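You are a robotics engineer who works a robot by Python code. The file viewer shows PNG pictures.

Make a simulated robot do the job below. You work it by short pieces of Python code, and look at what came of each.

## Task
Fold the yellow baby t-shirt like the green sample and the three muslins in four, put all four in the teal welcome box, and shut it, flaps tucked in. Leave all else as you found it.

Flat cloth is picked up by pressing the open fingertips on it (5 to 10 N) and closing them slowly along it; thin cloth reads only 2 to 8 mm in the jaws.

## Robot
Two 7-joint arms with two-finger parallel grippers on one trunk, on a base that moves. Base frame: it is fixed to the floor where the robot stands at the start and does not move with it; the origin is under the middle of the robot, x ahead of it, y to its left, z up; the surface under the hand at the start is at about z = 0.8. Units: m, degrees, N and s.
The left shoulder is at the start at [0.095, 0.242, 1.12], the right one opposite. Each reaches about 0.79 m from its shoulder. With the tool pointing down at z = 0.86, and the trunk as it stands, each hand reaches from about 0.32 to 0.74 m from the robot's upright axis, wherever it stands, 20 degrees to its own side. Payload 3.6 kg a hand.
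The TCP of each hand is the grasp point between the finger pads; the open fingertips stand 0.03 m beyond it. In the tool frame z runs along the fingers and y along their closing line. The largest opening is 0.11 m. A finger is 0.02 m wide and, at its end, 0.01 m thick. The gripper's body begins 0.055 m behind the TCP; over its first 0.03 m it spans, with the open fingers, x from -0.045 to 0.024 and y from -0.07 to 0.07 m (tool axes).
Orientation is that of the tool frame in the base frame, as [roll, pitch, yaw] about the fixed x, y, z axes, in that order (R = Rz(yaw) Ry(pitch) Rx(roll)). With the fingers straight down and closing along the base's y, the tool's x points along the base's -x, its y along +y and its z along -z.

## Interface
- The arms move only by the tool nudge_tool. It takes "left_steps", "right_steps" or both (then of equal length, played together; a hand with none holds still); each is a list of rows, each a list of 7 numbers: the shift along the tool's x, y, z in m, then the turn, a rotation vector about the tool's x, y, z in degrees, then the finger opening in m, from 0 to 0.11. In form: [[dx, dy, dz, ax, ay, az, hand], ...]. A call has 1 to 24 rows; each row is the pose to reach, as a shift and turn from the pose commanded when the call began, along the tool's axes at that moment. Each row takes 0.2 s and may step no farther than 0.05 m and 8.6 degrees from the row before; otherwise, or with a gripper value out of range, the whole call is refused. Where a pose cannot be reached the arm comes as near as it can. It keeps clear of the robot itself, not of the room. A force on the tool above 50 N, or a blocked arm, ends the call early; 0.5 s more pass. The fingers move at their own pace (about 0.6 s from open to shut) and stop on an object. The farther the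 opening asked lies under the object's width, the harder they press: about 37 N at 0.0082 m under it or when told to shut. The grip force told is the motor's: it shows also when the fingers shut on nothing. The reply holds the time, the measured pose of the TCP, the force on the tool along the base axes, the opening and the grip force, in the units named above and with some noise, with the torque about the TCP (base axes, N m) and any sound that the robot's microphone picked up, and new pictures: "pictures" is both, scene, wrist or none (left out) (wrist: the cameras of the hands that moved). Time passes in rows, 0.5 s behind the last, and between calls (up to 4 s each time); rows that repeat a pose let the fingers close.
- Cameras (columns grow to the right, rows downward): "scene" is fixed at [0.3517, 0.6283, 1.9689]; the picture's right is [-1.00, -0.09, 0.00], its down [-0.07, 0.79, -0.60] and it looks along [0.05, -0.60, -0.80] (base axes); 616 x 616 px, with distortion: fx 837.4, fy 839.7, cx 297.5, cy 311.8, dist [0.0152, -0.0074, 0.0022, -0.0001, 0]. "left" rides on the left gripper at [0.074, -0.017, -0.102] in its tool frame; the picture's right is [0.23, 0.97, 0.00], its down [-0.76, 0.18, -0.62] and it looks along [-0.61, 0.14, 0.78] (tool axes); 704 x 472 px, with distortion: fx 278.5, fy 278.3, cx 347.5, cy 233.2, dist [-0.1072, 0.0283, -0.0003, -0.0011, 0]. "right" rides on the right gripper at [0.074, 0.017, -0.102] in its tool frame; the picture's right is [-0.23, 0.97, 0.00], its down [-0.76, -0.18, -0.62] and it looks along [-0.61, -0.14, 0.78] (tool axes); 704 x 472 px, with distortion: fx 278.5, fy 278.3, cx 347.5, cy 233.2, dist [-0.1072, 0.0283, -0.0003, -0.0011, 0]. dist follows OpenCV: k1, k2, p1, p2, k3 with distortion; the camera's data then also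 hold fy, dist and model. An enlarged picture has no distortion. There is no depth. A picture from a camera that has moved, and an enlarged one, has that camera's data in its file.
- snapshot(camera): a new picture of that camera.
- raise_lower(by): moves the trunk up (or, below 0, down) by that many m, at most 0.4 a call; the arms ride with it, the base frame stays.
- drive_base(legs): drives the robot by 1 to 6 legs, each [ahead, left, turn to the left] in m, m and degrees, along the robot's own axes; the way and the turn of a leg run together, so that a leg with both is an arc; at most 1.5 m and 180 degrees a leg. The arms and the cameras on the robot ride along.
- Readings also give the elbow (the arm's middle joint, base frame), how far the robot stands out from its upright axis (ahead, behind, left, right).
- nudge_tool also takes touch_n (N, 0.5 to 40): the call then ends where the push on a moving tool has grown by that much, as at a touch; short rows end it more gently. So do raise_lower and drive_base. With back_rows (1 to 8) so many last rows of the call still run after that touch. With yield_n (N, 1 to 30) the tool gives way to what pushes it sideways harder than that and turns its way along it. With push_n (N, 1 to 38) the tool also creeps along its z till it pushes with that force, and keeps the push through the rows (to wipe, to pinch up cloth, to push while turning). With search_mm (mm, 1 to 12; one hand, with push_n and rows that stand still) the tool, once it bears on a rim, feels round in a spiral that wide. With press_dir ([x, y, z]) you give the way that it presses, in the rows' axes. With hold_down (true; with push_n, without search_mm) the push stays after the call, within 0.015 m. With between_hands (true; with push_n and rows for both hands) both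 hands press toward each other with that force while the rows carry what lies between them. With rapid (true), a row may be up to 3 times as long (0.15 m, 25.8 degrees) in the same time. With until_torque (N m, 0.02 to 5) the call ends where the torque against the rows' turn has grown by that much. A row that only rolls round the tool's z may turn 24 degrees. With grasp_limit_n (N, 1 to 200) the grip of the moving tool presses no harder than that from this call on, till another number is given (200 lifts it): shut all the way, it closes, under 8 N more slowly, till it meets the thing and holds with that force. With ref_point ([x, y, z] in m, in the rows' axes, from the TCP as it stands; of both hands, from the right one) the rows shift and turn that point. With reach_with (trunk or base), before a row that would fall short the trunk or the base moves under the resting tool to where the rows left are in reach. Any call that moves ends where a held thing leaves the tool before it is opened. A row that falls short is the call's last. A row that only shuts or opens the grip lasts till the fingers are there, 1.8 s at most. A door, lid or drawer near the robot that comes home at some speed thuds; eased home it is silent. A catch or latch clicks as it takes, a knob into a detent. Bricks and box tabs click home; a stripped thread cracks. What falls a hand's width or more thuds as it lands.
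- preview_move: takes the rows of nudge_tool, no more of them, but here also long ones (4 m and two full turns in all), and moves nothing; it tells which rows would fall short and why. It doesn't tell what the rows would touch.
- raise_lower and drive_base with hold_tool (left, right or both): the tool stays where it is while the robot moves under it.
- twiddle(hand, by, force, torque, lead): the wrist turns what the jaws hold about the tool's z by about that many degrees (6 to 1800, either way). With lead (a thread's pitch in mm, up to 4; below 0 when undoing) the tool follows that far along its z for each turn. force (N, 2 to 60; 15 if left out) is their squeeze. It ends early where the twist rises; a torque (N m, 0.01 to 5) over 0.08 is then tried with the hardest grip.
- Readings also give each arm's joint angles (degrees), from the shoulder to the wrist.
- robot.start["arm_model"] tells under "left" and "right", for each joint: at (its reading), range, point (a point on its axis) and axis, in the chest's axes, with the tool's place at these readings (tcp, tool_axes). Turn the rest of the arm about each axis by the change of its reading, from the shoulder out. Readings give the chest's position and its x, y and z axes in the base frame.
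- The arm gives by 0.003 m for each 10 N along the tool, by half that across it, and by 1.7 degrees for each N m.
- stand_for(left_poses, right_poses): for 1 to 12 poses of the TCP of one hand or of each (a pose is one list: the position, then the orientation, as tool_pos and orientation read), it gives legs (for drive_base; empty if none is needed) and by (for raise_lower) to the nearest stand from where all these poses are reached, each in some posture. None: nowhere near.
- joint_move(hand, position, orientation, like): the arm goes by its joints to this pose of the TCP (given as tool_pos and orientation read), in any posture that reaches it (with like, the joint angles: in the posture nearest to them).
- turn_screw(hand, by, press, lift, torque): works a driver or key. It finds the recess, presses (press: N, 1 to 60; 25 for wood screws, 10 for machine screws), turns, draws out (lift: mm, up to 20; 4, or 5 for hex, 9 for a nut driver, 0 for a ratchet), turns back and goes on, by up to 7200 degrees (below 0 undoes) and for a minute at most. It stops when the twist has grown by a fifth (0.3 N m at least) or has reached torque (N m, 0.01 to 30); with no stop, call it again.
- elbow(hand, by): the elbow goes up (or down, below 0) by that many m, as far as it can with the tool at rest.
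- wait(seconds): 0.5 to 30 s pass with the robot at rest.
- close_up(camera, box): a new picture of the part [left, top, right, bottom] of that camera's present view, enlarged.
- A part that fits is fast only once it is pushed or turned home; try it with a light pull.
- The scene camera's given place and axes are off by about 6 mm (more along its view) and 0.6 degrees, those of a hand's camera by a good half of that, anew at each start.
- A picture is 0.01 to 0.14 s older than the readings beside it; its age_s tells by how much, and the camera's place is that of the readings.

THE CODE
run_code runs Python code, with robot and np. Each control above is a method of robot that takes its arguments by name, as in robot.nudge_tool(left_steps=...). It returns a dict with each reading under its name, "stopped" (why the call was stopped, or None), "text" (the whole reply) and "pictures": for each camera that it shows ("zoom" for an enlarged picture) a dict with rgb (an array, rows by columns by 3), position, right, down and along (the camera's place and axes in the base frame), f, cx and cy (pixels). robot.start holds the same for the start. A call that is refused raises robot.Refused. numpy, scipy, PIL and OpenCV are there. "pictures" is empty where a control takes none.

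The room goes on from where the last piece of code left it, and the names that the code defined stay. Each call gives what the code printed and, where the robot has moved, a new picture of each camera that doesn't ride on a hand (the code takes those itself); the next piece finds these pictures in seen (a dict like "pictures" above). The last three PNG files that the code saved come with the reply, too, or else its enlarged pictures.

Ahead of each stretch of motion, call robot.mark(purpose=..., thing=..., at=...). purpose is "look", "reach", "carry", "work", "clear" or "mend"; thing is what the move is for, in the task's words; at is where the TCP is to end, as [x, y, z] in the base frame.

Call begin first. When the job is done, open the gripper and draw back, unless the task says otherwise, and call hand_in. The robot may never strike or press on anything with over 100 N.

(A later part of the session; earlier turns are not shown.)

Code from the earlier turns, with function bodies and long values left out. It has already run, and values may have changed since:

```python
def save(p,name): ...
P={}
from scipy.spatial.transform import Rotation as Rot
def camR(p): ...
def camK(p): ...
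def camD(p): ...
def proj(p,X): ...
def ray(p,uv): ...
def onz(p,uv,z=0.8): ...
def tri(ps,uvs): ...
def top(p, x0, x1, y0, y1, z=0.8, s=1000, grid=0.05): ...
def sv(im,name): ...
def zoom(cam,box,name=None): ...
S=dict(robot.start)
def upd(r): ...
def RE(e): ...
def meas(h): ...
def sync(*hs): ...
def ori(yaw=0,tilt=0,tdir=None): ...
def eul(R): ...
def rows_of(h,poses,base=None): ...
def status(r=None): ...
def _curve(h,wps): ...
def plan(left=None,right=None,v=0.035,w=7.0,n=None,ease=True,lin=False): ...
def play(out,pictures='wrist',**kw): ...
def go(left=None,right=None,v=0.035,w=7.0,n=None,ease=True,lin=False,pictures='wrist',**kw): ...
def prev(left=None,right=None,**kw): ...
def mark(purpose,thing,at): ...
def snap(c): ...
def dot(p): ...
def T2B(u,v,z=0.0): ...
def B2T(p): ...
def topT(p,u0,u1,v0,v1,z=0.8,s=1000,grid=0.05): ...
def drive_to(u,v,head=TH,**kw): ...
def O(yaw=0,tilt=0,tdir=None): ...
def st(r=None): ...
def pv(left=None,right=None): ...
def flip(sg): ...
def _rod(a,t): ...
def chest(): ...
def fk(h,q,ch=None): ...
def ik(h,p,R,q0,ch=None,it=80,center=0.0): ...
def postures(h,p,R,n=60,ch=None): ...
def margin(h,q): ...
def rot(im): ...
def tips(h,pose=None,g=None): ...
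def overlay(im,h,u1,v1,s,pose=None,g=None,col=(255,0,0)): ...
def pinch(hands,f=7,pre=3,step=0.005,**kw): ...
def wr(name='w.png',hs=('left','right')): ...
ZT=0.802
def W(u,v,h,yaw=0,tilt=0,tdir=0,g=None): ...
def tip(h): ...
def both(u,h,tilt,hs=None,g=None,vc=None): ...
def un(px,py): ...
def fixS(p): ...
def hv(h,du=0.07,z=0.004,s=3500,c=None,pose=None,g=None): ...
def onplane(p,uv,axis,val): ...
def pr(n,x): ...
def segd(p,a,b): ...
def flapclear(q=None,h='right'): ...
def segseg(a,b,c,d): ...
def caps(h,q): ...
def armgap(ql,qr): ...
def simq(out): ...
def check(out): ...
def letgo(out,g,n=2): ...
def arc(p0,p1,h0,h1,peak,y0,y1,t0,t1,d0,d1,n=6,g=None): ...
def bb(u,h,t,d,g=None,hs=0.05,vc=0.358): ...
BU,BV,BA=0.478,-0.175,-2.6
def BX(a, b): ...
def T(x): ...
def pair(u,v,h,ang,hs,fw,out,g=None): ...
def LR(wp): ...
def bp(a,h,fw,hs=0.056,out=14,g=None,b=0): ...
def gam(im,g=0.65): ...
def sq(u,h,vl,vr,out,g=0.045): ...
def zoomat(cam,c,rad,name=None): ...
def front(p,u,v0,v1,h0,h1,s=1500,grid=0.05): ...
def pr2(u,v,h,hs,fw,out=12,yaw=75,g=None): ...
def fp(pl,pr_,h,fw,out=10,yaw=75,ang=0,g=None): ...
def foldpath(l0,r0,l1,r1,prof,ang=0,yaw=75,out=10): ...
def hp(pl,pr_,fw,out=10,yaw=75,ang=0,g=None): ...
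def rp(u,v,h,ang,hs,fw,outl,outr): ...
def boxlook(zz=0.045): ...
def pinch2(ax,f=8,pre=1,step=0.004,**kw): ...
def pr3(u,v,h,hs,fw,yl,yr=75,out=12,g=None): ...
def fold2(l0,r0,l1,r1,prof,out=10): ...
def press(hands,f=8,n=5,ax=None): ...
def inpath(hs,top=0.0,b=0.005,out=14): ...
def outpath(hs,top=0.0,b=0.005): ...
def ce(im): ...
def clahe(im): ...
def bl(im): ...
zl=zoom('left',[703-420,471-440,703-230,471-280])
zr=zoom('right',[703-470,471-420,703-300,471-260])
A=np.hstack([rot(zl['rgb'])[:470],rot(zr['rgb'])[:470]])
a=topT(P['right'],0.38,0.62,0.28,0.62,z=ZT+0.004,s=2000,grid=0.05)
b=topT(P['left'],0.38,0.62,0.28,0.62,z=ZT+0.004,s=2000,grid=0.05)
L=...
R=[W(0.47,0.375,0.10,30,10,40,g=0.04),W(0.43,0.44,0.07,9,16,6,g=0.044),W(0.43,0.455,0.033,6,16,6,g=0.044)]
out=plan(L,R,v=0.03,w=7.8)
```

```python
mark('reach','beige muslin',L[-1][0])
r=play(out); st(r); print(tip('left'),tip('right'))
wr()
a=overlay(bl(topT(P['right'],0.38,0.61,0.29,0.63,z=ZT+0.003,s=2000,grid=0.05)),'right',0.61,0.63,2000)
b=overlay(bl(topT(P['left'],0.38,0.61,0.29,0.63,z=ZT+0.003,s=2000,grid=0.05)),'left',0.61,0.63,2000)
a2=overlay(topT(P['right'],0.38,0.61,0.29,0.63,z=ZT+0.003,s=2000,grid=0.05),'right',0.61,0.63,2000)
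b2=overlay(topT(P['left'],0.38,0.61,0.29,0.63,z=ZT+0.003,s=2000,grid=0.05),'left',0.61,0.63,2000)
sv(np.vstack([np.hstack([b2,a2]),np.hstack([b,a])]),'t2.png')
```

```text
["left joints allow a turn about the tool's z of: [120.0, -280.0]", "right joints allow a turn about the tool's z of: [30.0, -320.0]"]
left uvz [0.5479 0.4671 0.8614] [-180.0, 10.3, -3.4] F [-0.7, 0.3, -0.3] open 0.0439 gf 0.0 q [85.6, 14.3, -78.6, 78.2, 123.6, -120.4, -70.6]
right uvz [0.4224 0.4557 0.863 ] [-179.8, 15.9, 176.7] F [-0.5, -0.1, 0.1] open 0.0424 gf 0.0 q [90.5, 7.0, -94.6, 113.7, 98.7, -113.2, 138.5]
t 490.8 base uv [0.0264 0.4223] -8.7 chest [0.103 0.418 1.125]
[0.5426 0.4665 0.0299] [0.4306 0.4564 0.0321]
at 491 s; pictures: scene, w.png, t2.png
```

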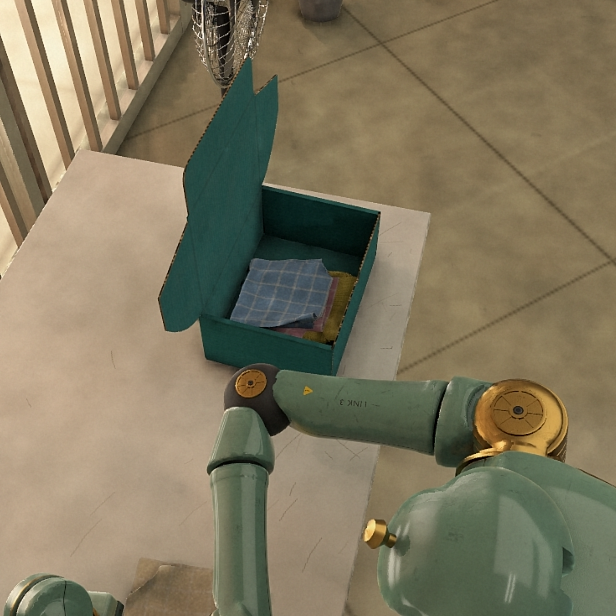

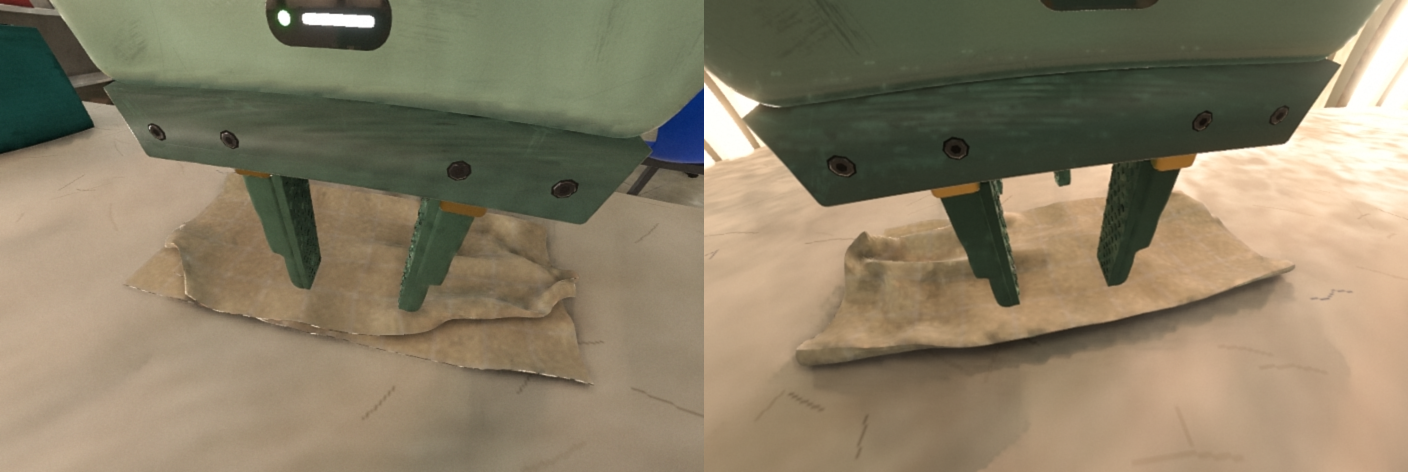

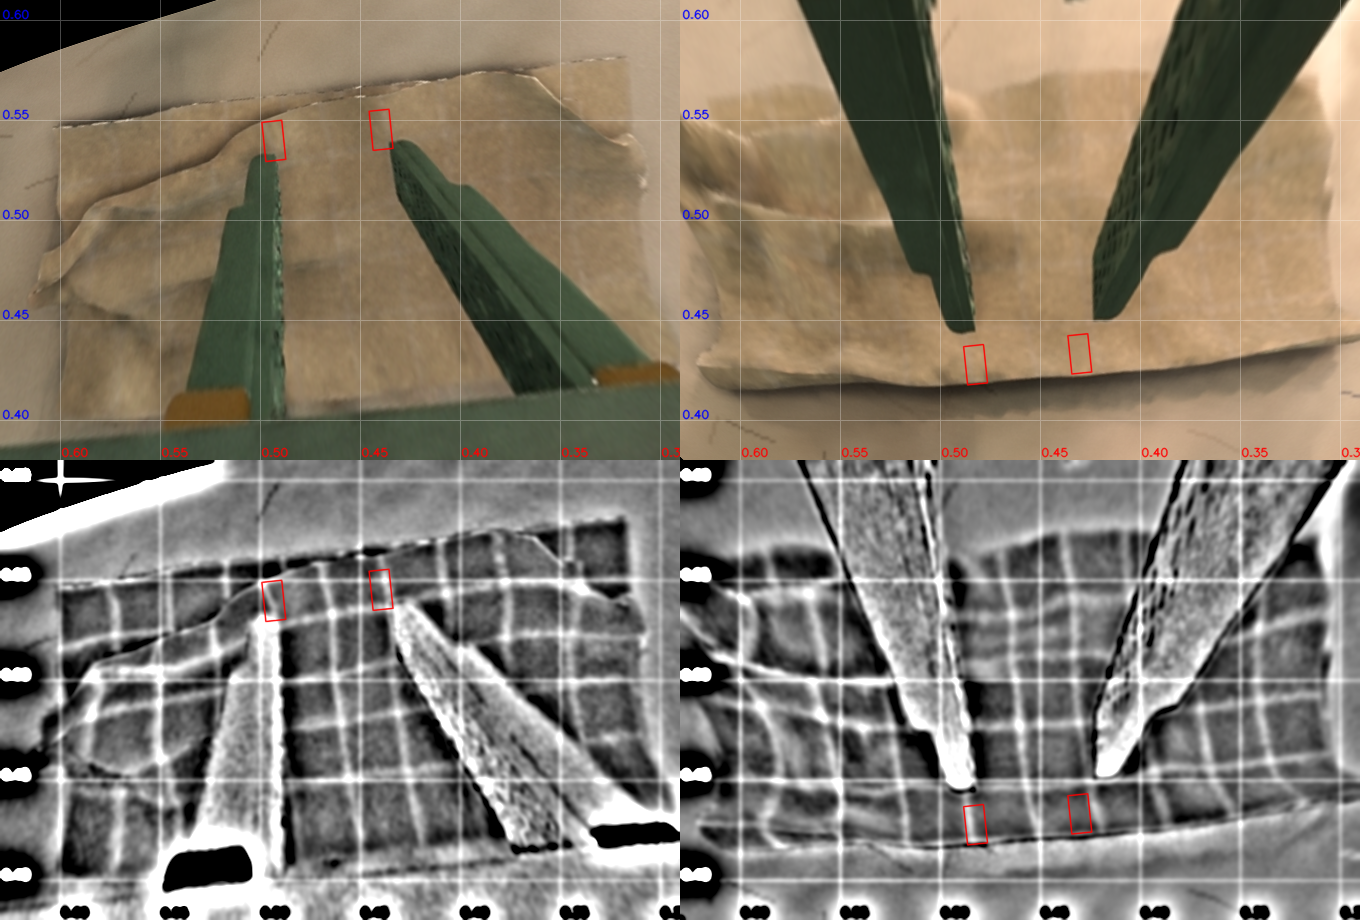

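```python
L=[W(0.539,0.465,0.016,-174,10.5,186,g=0.044),W(0.5385,0.464,0.007,-174,10.5,186,g=0.044)]
def rollx(w,a): return (w[0],w[1]*Rot.from_euler('x',a,degrees=True),w[2])
R=[W(0.431,0.454,0.02,6,16,6,g=0.044),rollx(W(0.4315,0.4525,0.0115,6,16,6,g=0.044),-0.6)]
out=plan(L,R,v=0.012); check(out)
mark('reach','beige muslin',L[-1][0])
r=play(out); print(tip('left'),tip('right'),S['left_wrist_force'],S['right_wrist_force'])
res=press(['left','right'],8.5,n=6)
```

```text
arm gap (np.float64(0.017), 8, 8) row 1 flap 0.136 ikerr 0.0001
[0.5384 0.4646 0.0066] [0.4315 0.4547 0.0113] [-0.5, 0.3, -0.2] [-0.4, -0.2, -0.1]
left dF [-0.  -1.2 -8.7] dM [ 0.122  0.043 -0.012] share -0.37 [-179.9, 10.4, -3.3] [0.5371 0.4643 0.0018]
right dF [-1.7 -0.1 -9.2] dM [-0.125  0.008  0.036] share 0.53 [179.4, 15.9, 176.5] [0.4331 0.4553 0.0055]
at 494 s; pictures: scene
```

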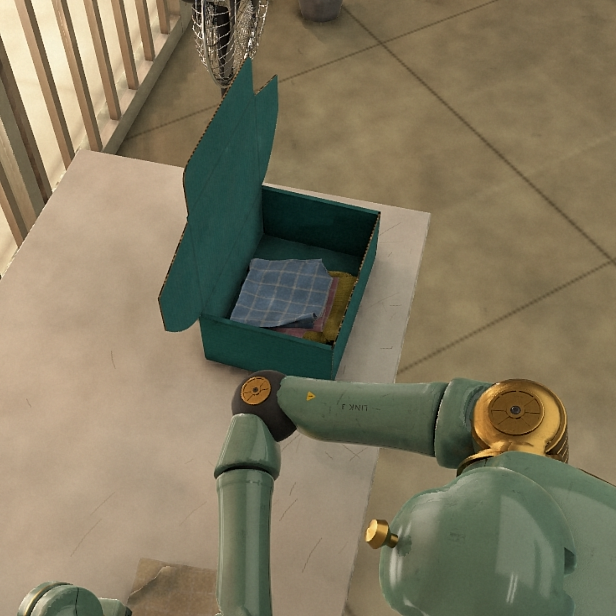

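```python
r=pinch2({'left':0.25,'right':-0.3},f=8.5); st(r); print(tip('left'),tip('right'))
wr()
```

```text
["left joints allow a turn about the tool's z of: [120.0, -280.0]", "right joints allow a turn about the tool's z of: [30.0, -300.0]"]
left uvz [0.5421 0.4644 0.8331] [179.9, 10.3, -3.5] F [-0.5, -0.3, 6.3] open 0.0021 gf 36.3 q [82.0, 13.9, -78.6, 77.6, 118.9, -117.8, -72.6]
right uvz [0.4261 0.4543 0.8362] [179.2, 16.1, 176.8] F [-1.4, 1.4, 11.2] open 0.0018 gf 37.3 q [86.4, 8.2, -95.8, 112.3, 92.3, -110.1, 134.8]
t 498.5 base uv [0.0264 0.4223] -8.7 chest [0.101 0.418 1.126]
[0.5367 0.4638 0.0016] [0.4343 0.4556 0.0054]
at 499 s; pictures: scene, w.png
```

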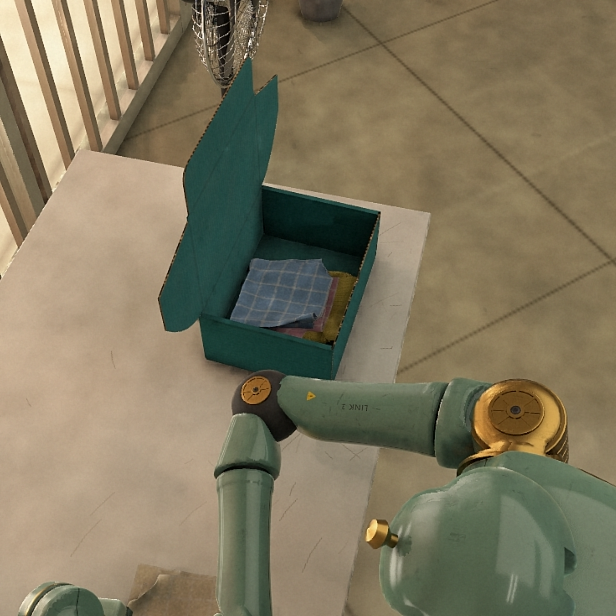

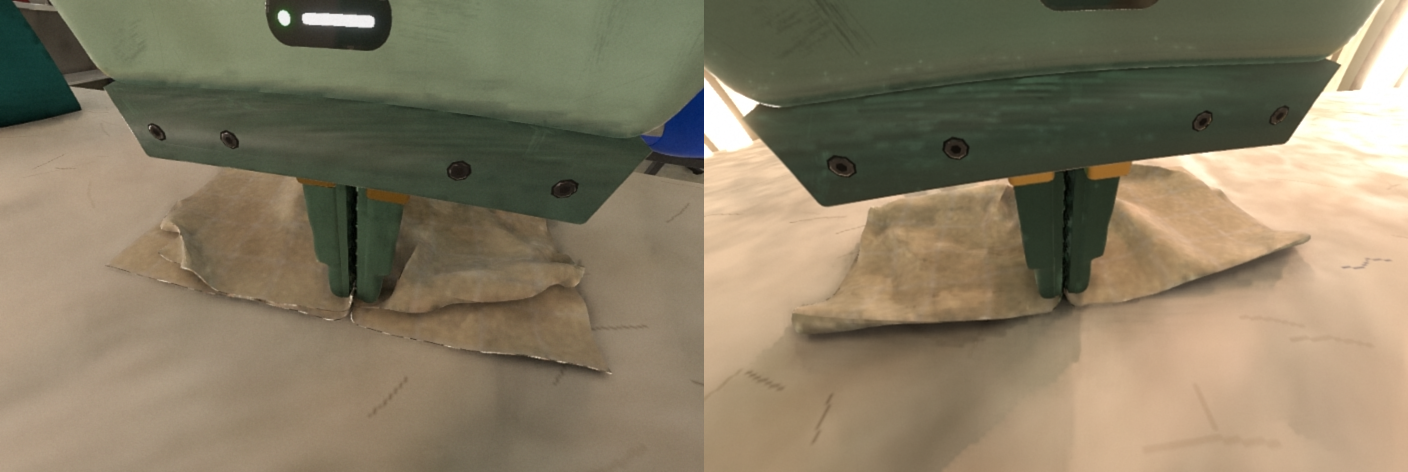

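```python
L=[W(0.537,0.4638,0.012,-174,10.5,186,g=0.0),W(0.540,0.455,0.10,-174,11,186),W(0.543,0.44,0.19,-174,12,186)]
R=[W(0.4343,0.4555,0.016,6,16,6,g=0.0),W(0.4375,0.4467,0.103,6,16,6),W(0.4405,0.4317,0.193,6,16,6)]
out=plan(L,R,v=0.024); check(out)
mark('work','beige muslin',L[-1][0])
r=play(out); st(r); print(tip('left'),tip('right'))
wr()
zl=zoom('left',[703-450,471-440,703-250,471-240]); zr=zoom('right',[703-460,471-440,703-260,471-240])
sv(np.hstack([ce(rot(zl['rgb'])[:470]),ce(rot(zr['rgb'])[:470])]),'z2.png')
```

```text
arm gap (np.float64(0.012), 8, 8) row 0 flap 0.128 ikerr 0.0002
["left joints allow a turn about the tool's z of: [130.0, -260.0]", "right joints allow a turn about the tool's z of: [90.0, -340.0]"]
left uvz [0.5502 0.4406 1.0173] [-179.8, 12.0, -3.0] F [-0.1, 0.0, -0.4] open 0.0021 gf 37.3 q [107.0, 9.1, -81.6, 71.3, 151.5, -132.0, -60.5]
right uvz [0.4327 0.4302 1.0197] [179.9, 15.9, 176.7] F [-0.4, 0.1, -0.2] open 0.0018 gf 37.1 q [112.5, 12.2, -83.4, 116.3, 126.7, -117.5, 137.6]
t 500.8 base uv [0.0264 0.4224] -8.7 chest [0.103 0.418 1.124]
[0.544 0.44  0.186] [0.4408 0.4311 0.1888]
at 502 s; pictures: scene, w.png, z2.png
```

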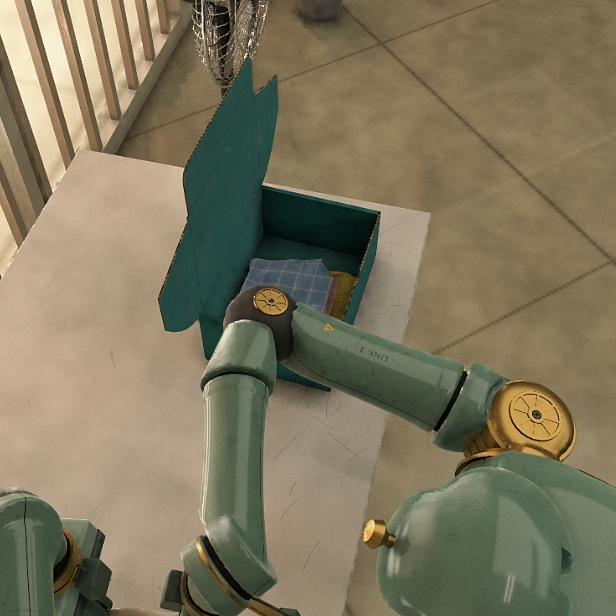

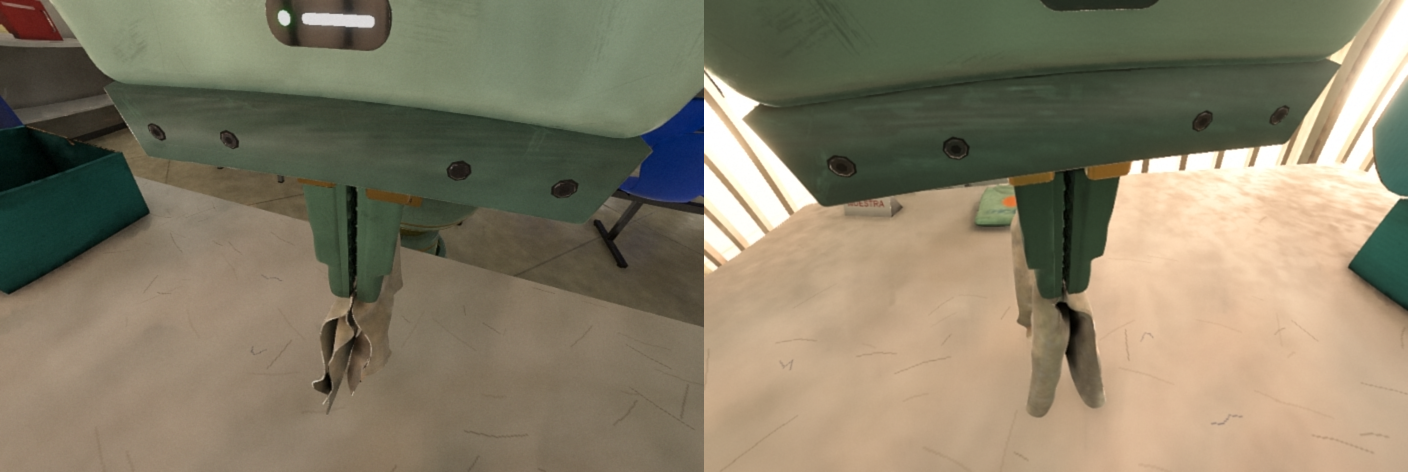

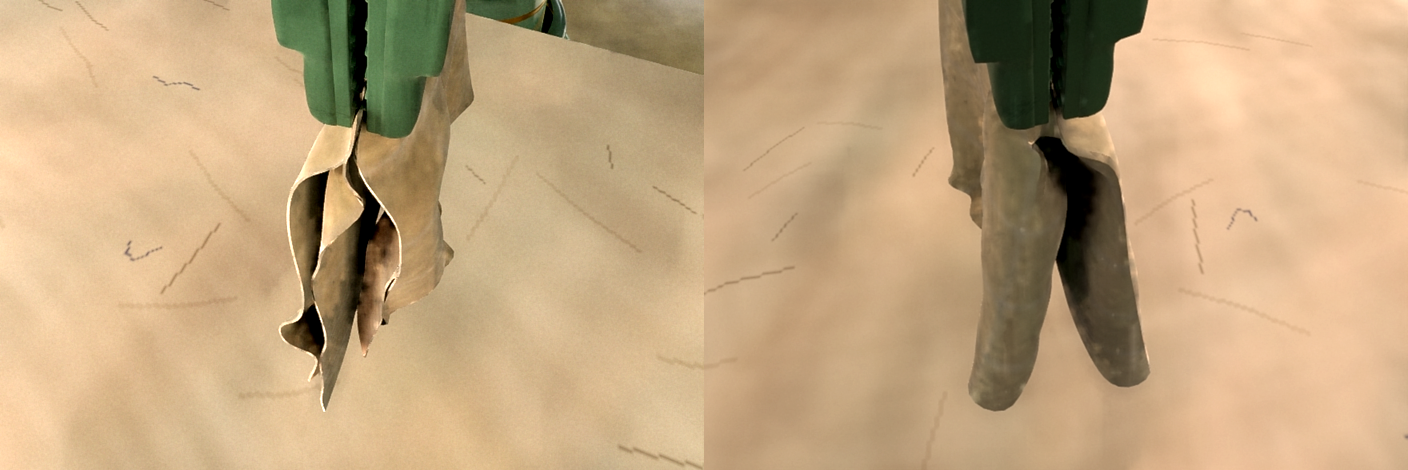

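```python
HS=0.0515
wp=[rp(0.488,0.43,0.225,-62,HS,5,13,15),rp(0.48,0.424,0.27,-33,HS,15,14,14),rp(0.47,0.42,0.30,BA,HS,25,14,14)]
L,R=LR(wp)
out=plan(L,R,v=0.03,w=7); check(out); prev(L,R,v=0.03,w=7)
mark('carry','beige muslin',L[-1][0])
r=play(out); st(r); print(tip('left'),tip('right'))
wr()
zl=zoom('left',[703-500,471-460,703-280,471-230]); zr=zoom('right',[703-420,471-460,703-200,471-200])
A=np.hstack([rot(zl['rgb'])[:470],rot(zr['rgb'])[:470]])
sv(np.vstack([clahe(A),bl(A)]),'z2.png')
```

```text
arm gap (np.float64(0.013), 8, 8) row 12 flap 0.13 ikerr 0.0001
14 rows: every row is in reach
["left joints allow a turn about the tool's z of: [240.0, -170.0]", "right joints allow a turn about the tool's z of: [160.0, -250.0]"]
left uvz [0.4617 0.478  1.125 ] [155.0, 12.5, 75.3] F [-0.6, -0.5, -1.2] open 0.0021 gf 37.1 q [132.1, 33.6, -86.8, 121.8, 126.2, -94.9, 27.2]
right uvz [0.456  0.3611 1.1238] [-154.6, 14.5, -98.6] F [-0.6, 0.6, 0.1] open 0.0018 gf 36.7 q [104.7, 25.4, -56.7, 123.9, 134.5, -135.8, 57.4]
t 506.1 base uv [0.0264 0.4224] -8.7 chest [0.102 0.418 1.126]
[0.4738 0.4709 0.2965] [0.4688 0.3681 0.2956]
at 507 s; pictures: scene, w.png, z2.png
```

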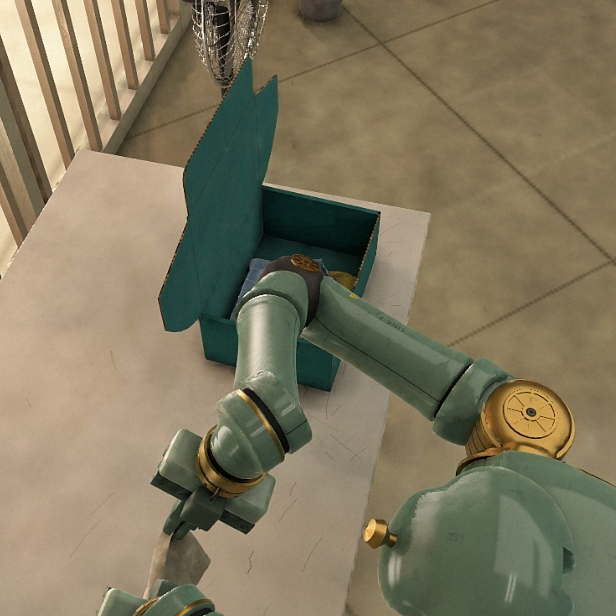

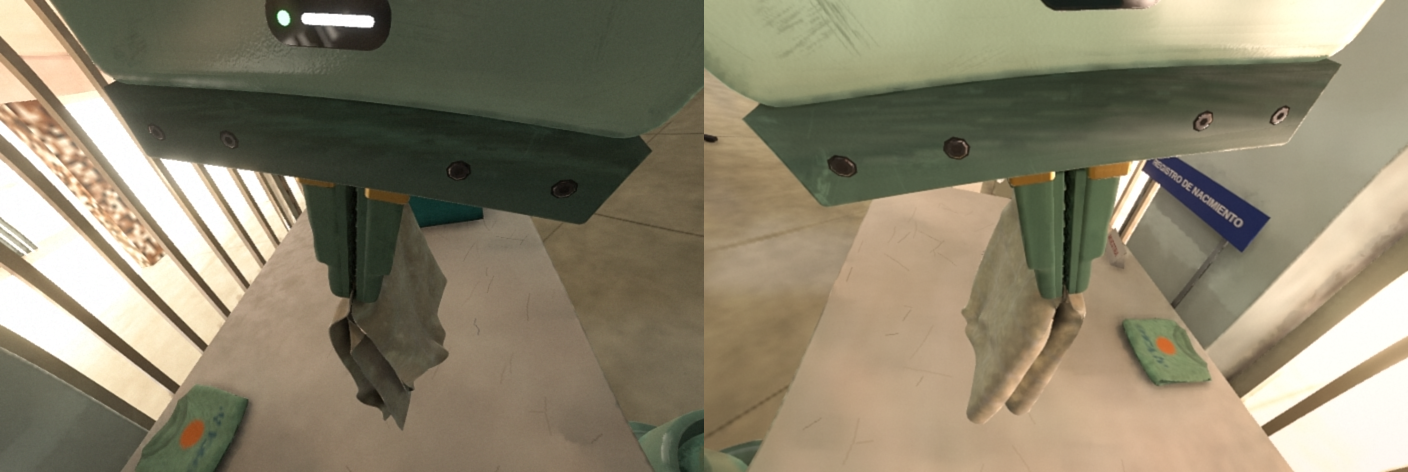

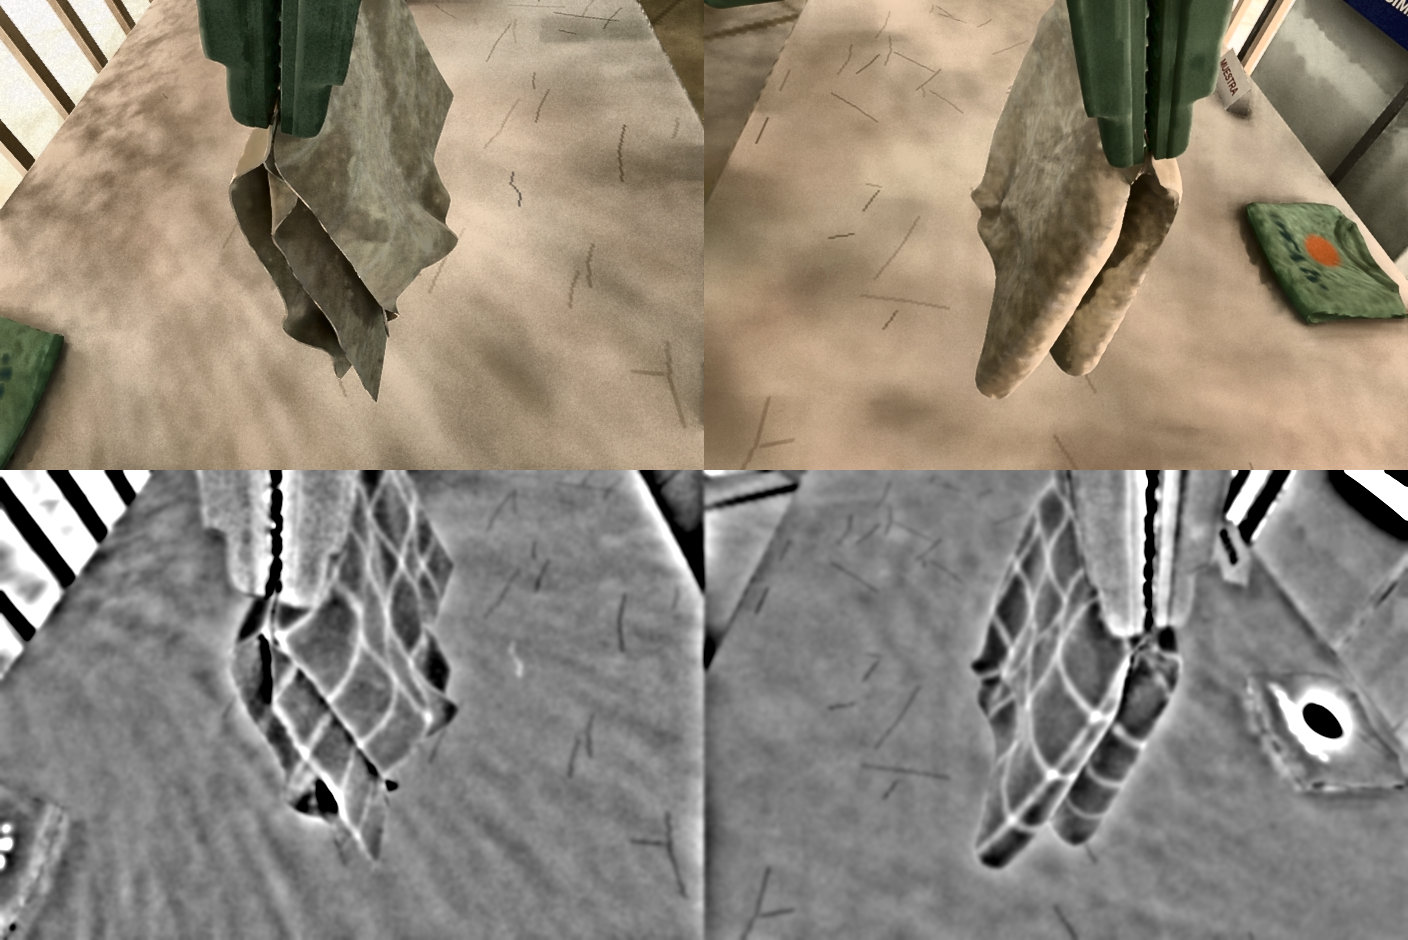

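```python
print(S['left_elbow'],S['right_elbow'])
mark('carry','beige muslin',T2B(0.415,-0.11,1.125))
r=drive_to(-0.02,-0.165); st(r); print(tip('left'),tip('right'))
snap('left');snap('right');wr()
```

```text
[0.4839, 0.741, 1.262] [0.4189, -0.0019, 1.1519]
left uvz [ 0.4117 -0.1113  1.1247] [155.0, 12.5, 74.8] F [-1.1, -0.5, -1.2] open 0.0021 gf 36.9 q [132.0, 33.6, -86.7, 121.9, 126.2, -94.8, 27.2]
right uvz [ 0.4057 -0.228   1.1241] [-154.6, 14.5, -99.1] F [-0.6, 0.3, 0.0] open 0.0018 gf 37.3 q [104.8, 25.4, -56.7, 123.9, 134.5, -135.8, 57.5]
t 510.8 base uv [-0.0219 -0.1695] -9.7 chest [ 0.053 -0.169  1.126]
[ 0.4237 -0.1185  0.2962] [ 0.4185 -0.2212  0.2959]
at 511 s; pictures: scene, w.png
```

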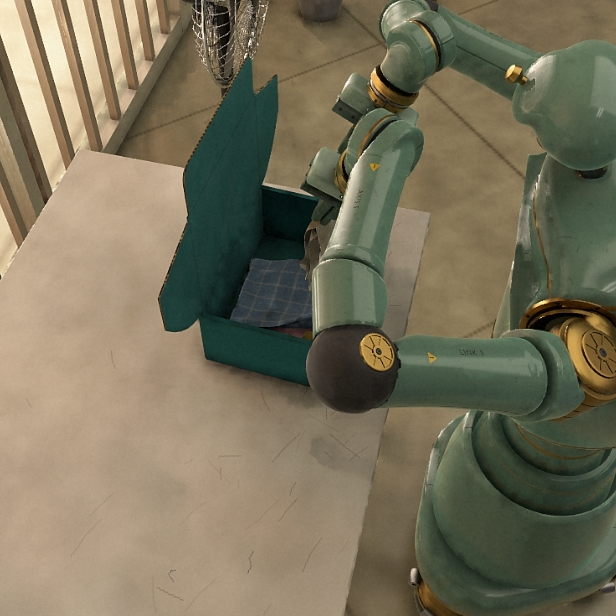

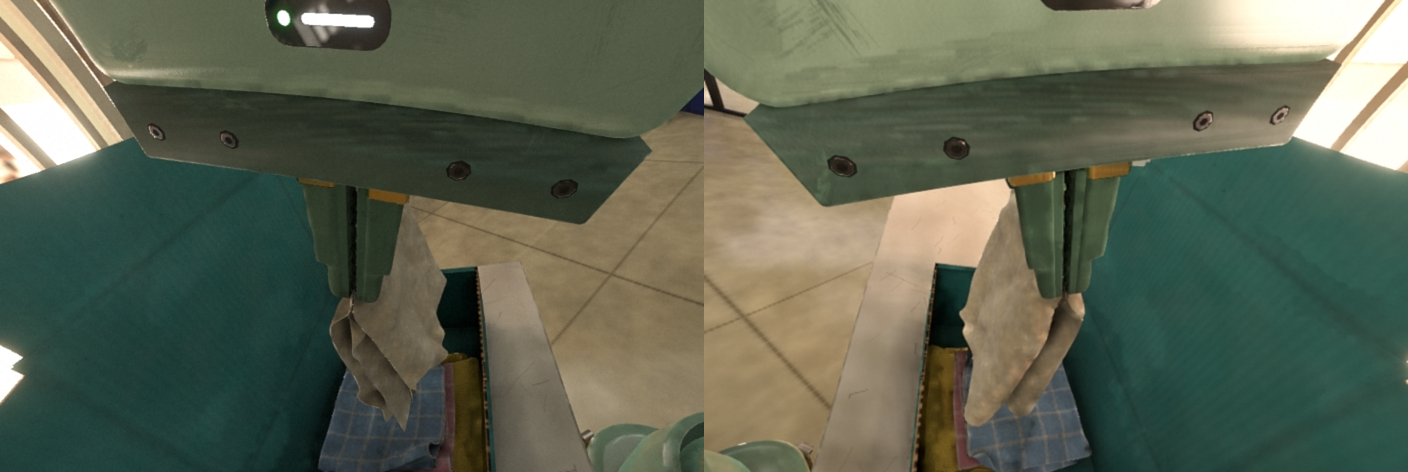

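```python
a=T(onz(P['left'],un(477,267),ZT+0.12)); b=T(onz(P['right'],un(935-704,263),ZT+0.12)); print(a,b)
L,R=inpath(HS,0.018,0.006)
out=plan(L,R,v=0.026); check(out); prev(L,R,v=0.026)
mark('carry','beige muslin',L[-1][0])
r=play(out); st(r); print(tip('left'),tip('right'))
wr(); zl,zr=boxlook(0.06)
```

```text
[ 0.361 -0.309  0.12 ] [ 0.373 -0.004  0.12 ]
arm gap (np.float64(0.013), 8, 8) row 0 flap 0.204 ikerr 0.0
16 rows: every row is in reach
["left joints allow a turn about the tool's z of: [180.0, -160.0]", "right joints allow a turn about the tool's z of: [170.0, -190.0]"]
left uvz [ 0.5265 -0.1036  0.9151] [159.7, 13.8, 75.7] F [-1.1, 0.2, -0.4] open 0.0021 gf 37.0 q [99.7, 31.7, -93.3, 104.7, 94.2, -78.8, 6.8]
right uvz [ 0.5209 -0.221   0.9152] [-159.7, 13.7, -99.6] F [-0.8, 0.0, 0.0] open 0.0018 gf 37.1 q [63.0, 16.0, -47.1, 105.1, 87.7, -127.1, 16.6]
t 514.8 base uv [-0.0218 -0.1693] -9.7 chest [ 0.053 -0.168  1.126]
[ 0.5362 -0.1112  0.0858] [ 0.5313 -0.2144  0.0859]
at 515 s; pictures: scene, w.png, z2.png, t1.png
```

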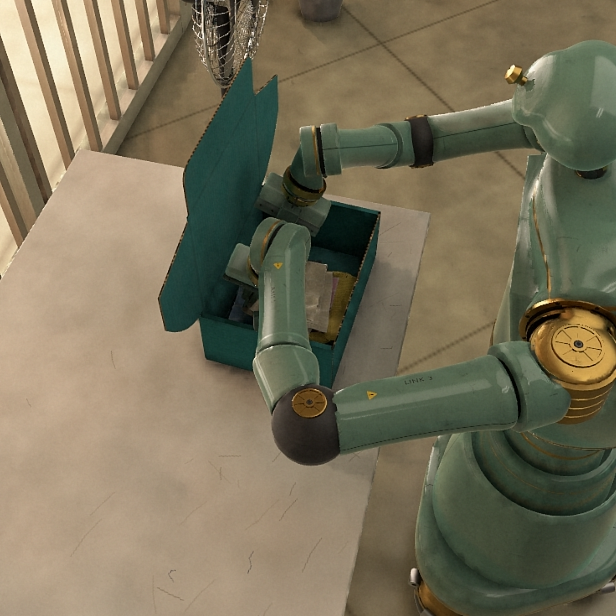

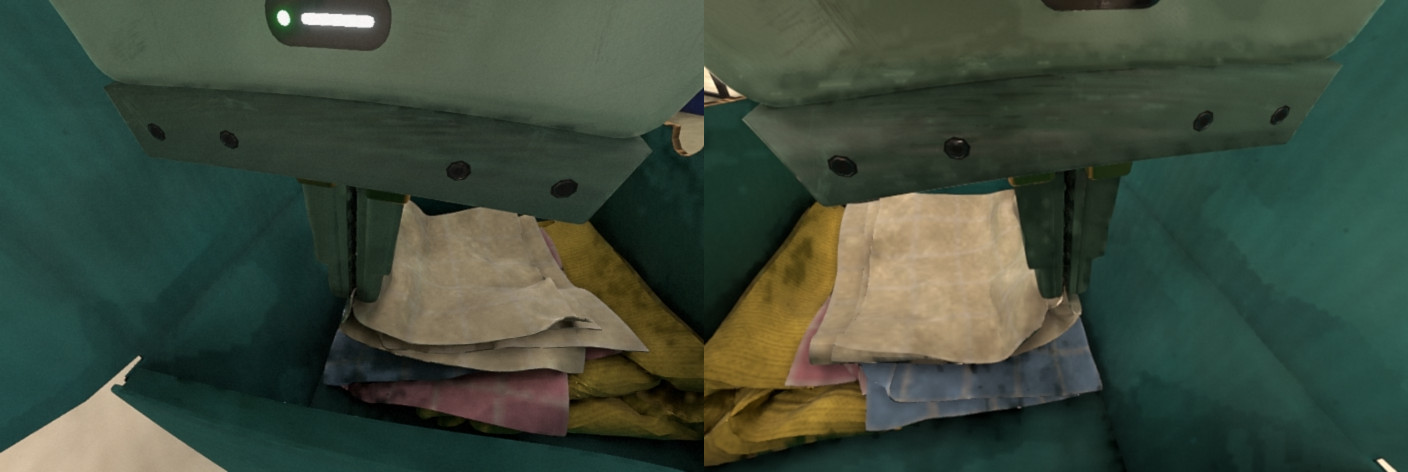

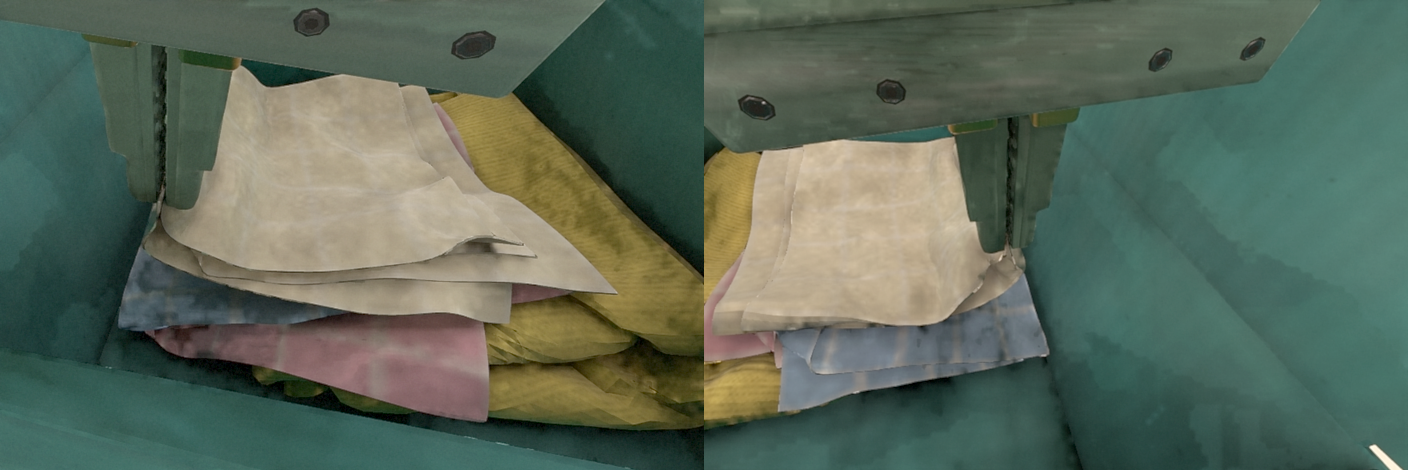

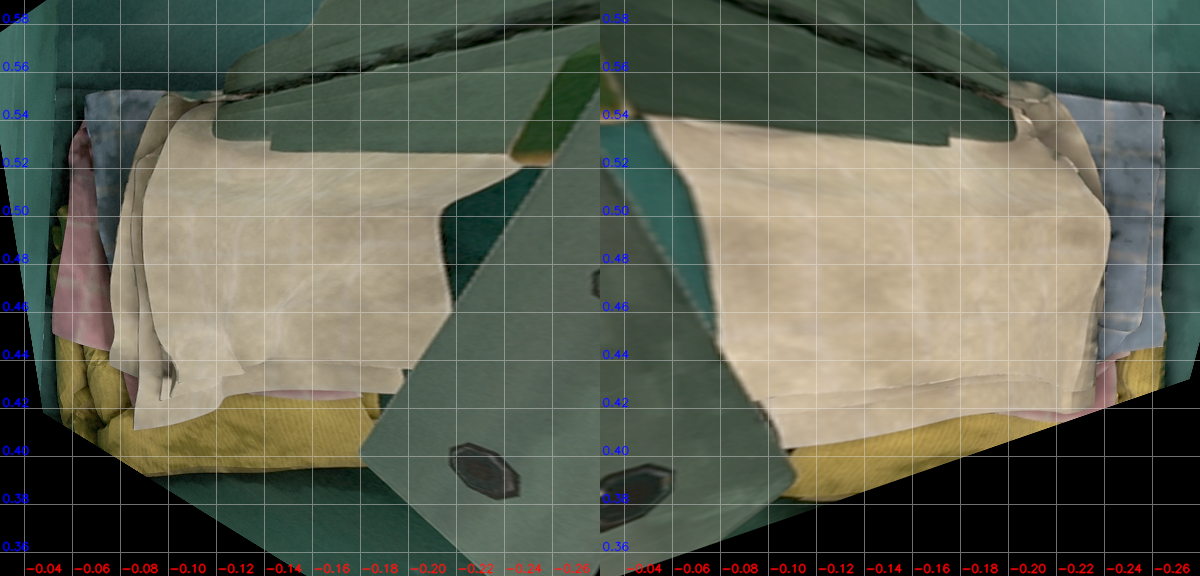

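```python
L,R=outpath(HS,0.018,0.006)
out=letgo(plan(L,R,v=0.028),0.022,3); check(out)
mark('clear','beige muslin',L[-1][0])
r=play(out); st(r); print(tip('left'),tip('right'))
wr(); zl,zr=boxlook(0.06)
```

```text
arm gap (np.float64(0.014), 8, 8) row 0 flap 0.204 ikerr 0.0
["left joints allow a turn about the tool's z of: [220.0, -200.0]", "right joints allow a turn about the tool's z of: [190.0, -230.0]"]
left uvz [ 0.4529 -0.041   1.0619] [177.9, 7.0, 78.0] F [0.0, 0.4, -0.7] open 0.0398 gf 0.1 q [124.2, 37.8, -93.8, 106.7, 143.7, -105.5, 10.2]
right uvz [ 0.4413 -0.2778  1.0622] [-178.0, 7.1, -101.9] F [-0.3, -0.1, -0.2] open 0.04 gf 0.3 q [101.4, 31.5, -64.7, 108.2, 147.5, -135.3, 41.1]
t 517.7 base uv [-0.0218 -0.1693] -9.7 chest [ 0.053 -0.168  1.125]
[ 0.4538 -0.0447  0.2301] [ 0.4425 -0.2742  0.2304]
at 518 s; pictures: scene, w.png, z2.png, t1.png
```

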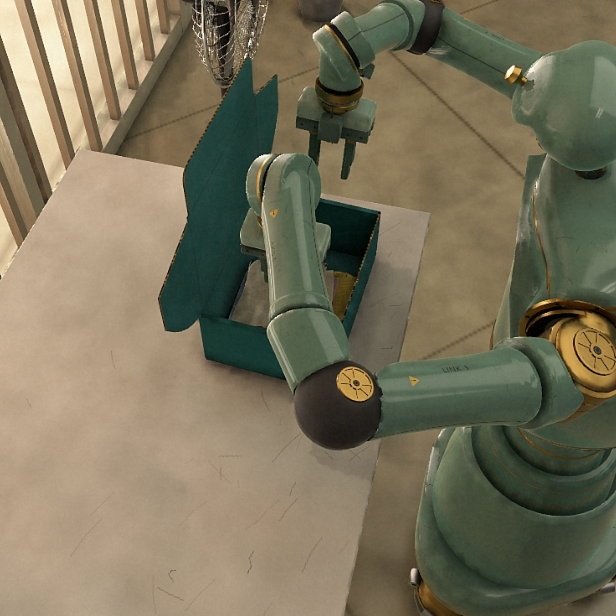

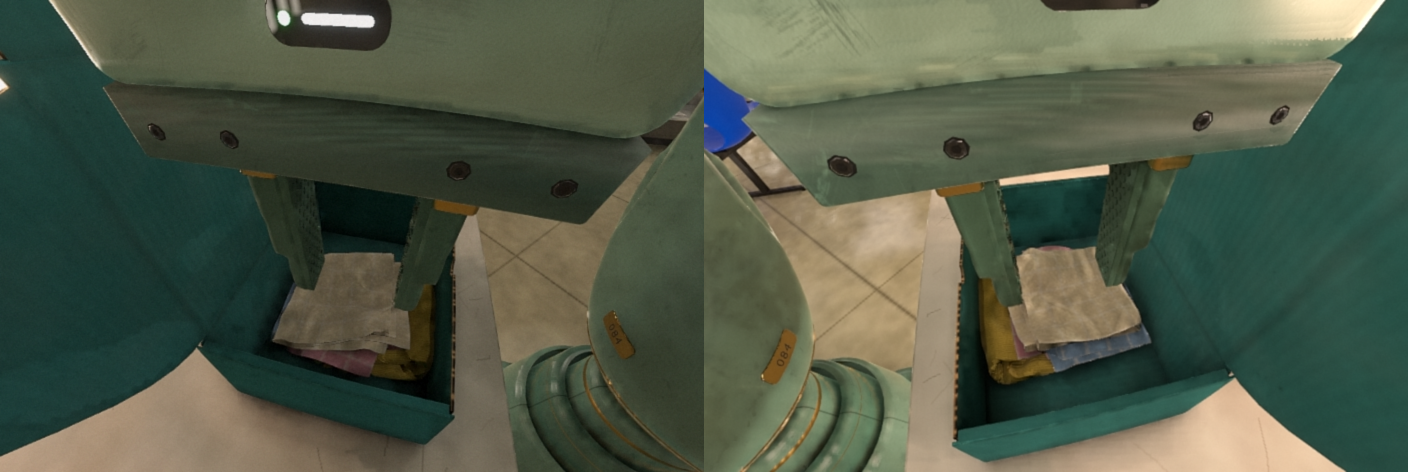

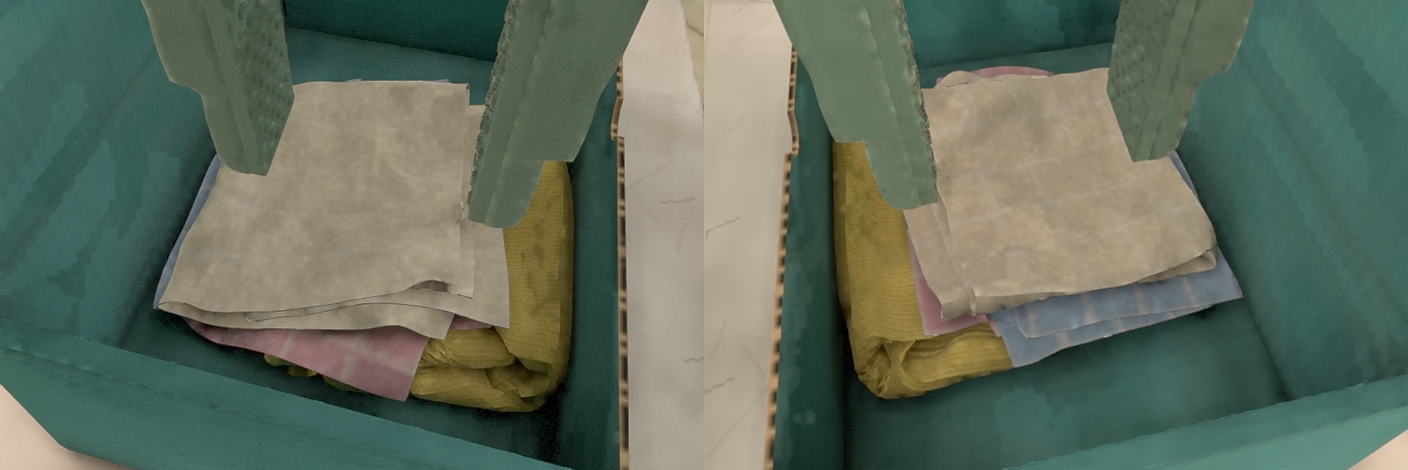

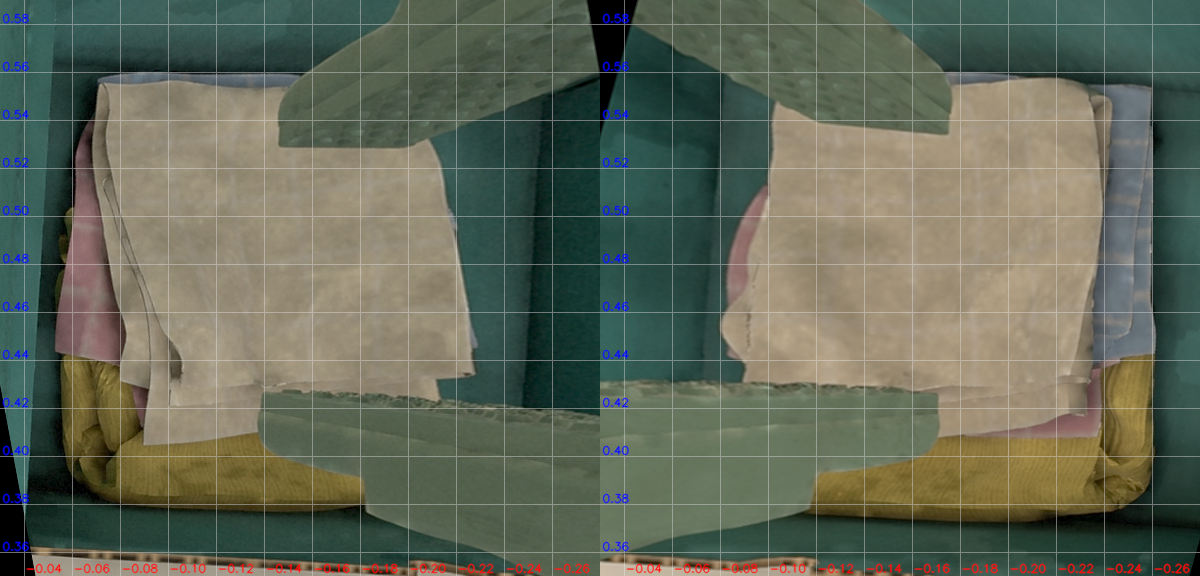

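```python
z1=zoom('scene',[130,40,430,400]); sv(gam(z1['rgb'],0.6),'z1.png')
z2=zoom('scene',[150,45,300,195]); z3=zoom('scene',[140,200,290,370])
sv(gam(np.hstack([z2['rgb'],z3['rgb']]),0.55),'z2.png')
sv(gam(np.hstack([rot(P['left']['rgb']),rot(P['right']['rgb'])]),0.55),'w.png')
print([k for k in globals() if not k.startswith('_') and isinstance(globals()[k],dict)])
```

```text
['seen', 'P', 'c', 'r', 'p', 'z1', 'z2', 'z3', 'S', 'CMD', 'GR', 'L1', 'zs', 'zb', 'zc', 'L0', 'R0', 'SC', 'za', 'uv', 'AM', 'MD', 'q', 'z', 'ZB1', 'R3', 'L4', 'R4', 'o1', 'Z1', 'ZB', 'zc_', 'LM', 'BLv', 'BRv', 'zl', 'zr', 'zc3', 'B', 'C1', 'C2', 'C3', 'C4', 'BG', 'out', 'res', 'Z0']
at 518 s; pictures: z1.png, z2.png, w.png
```

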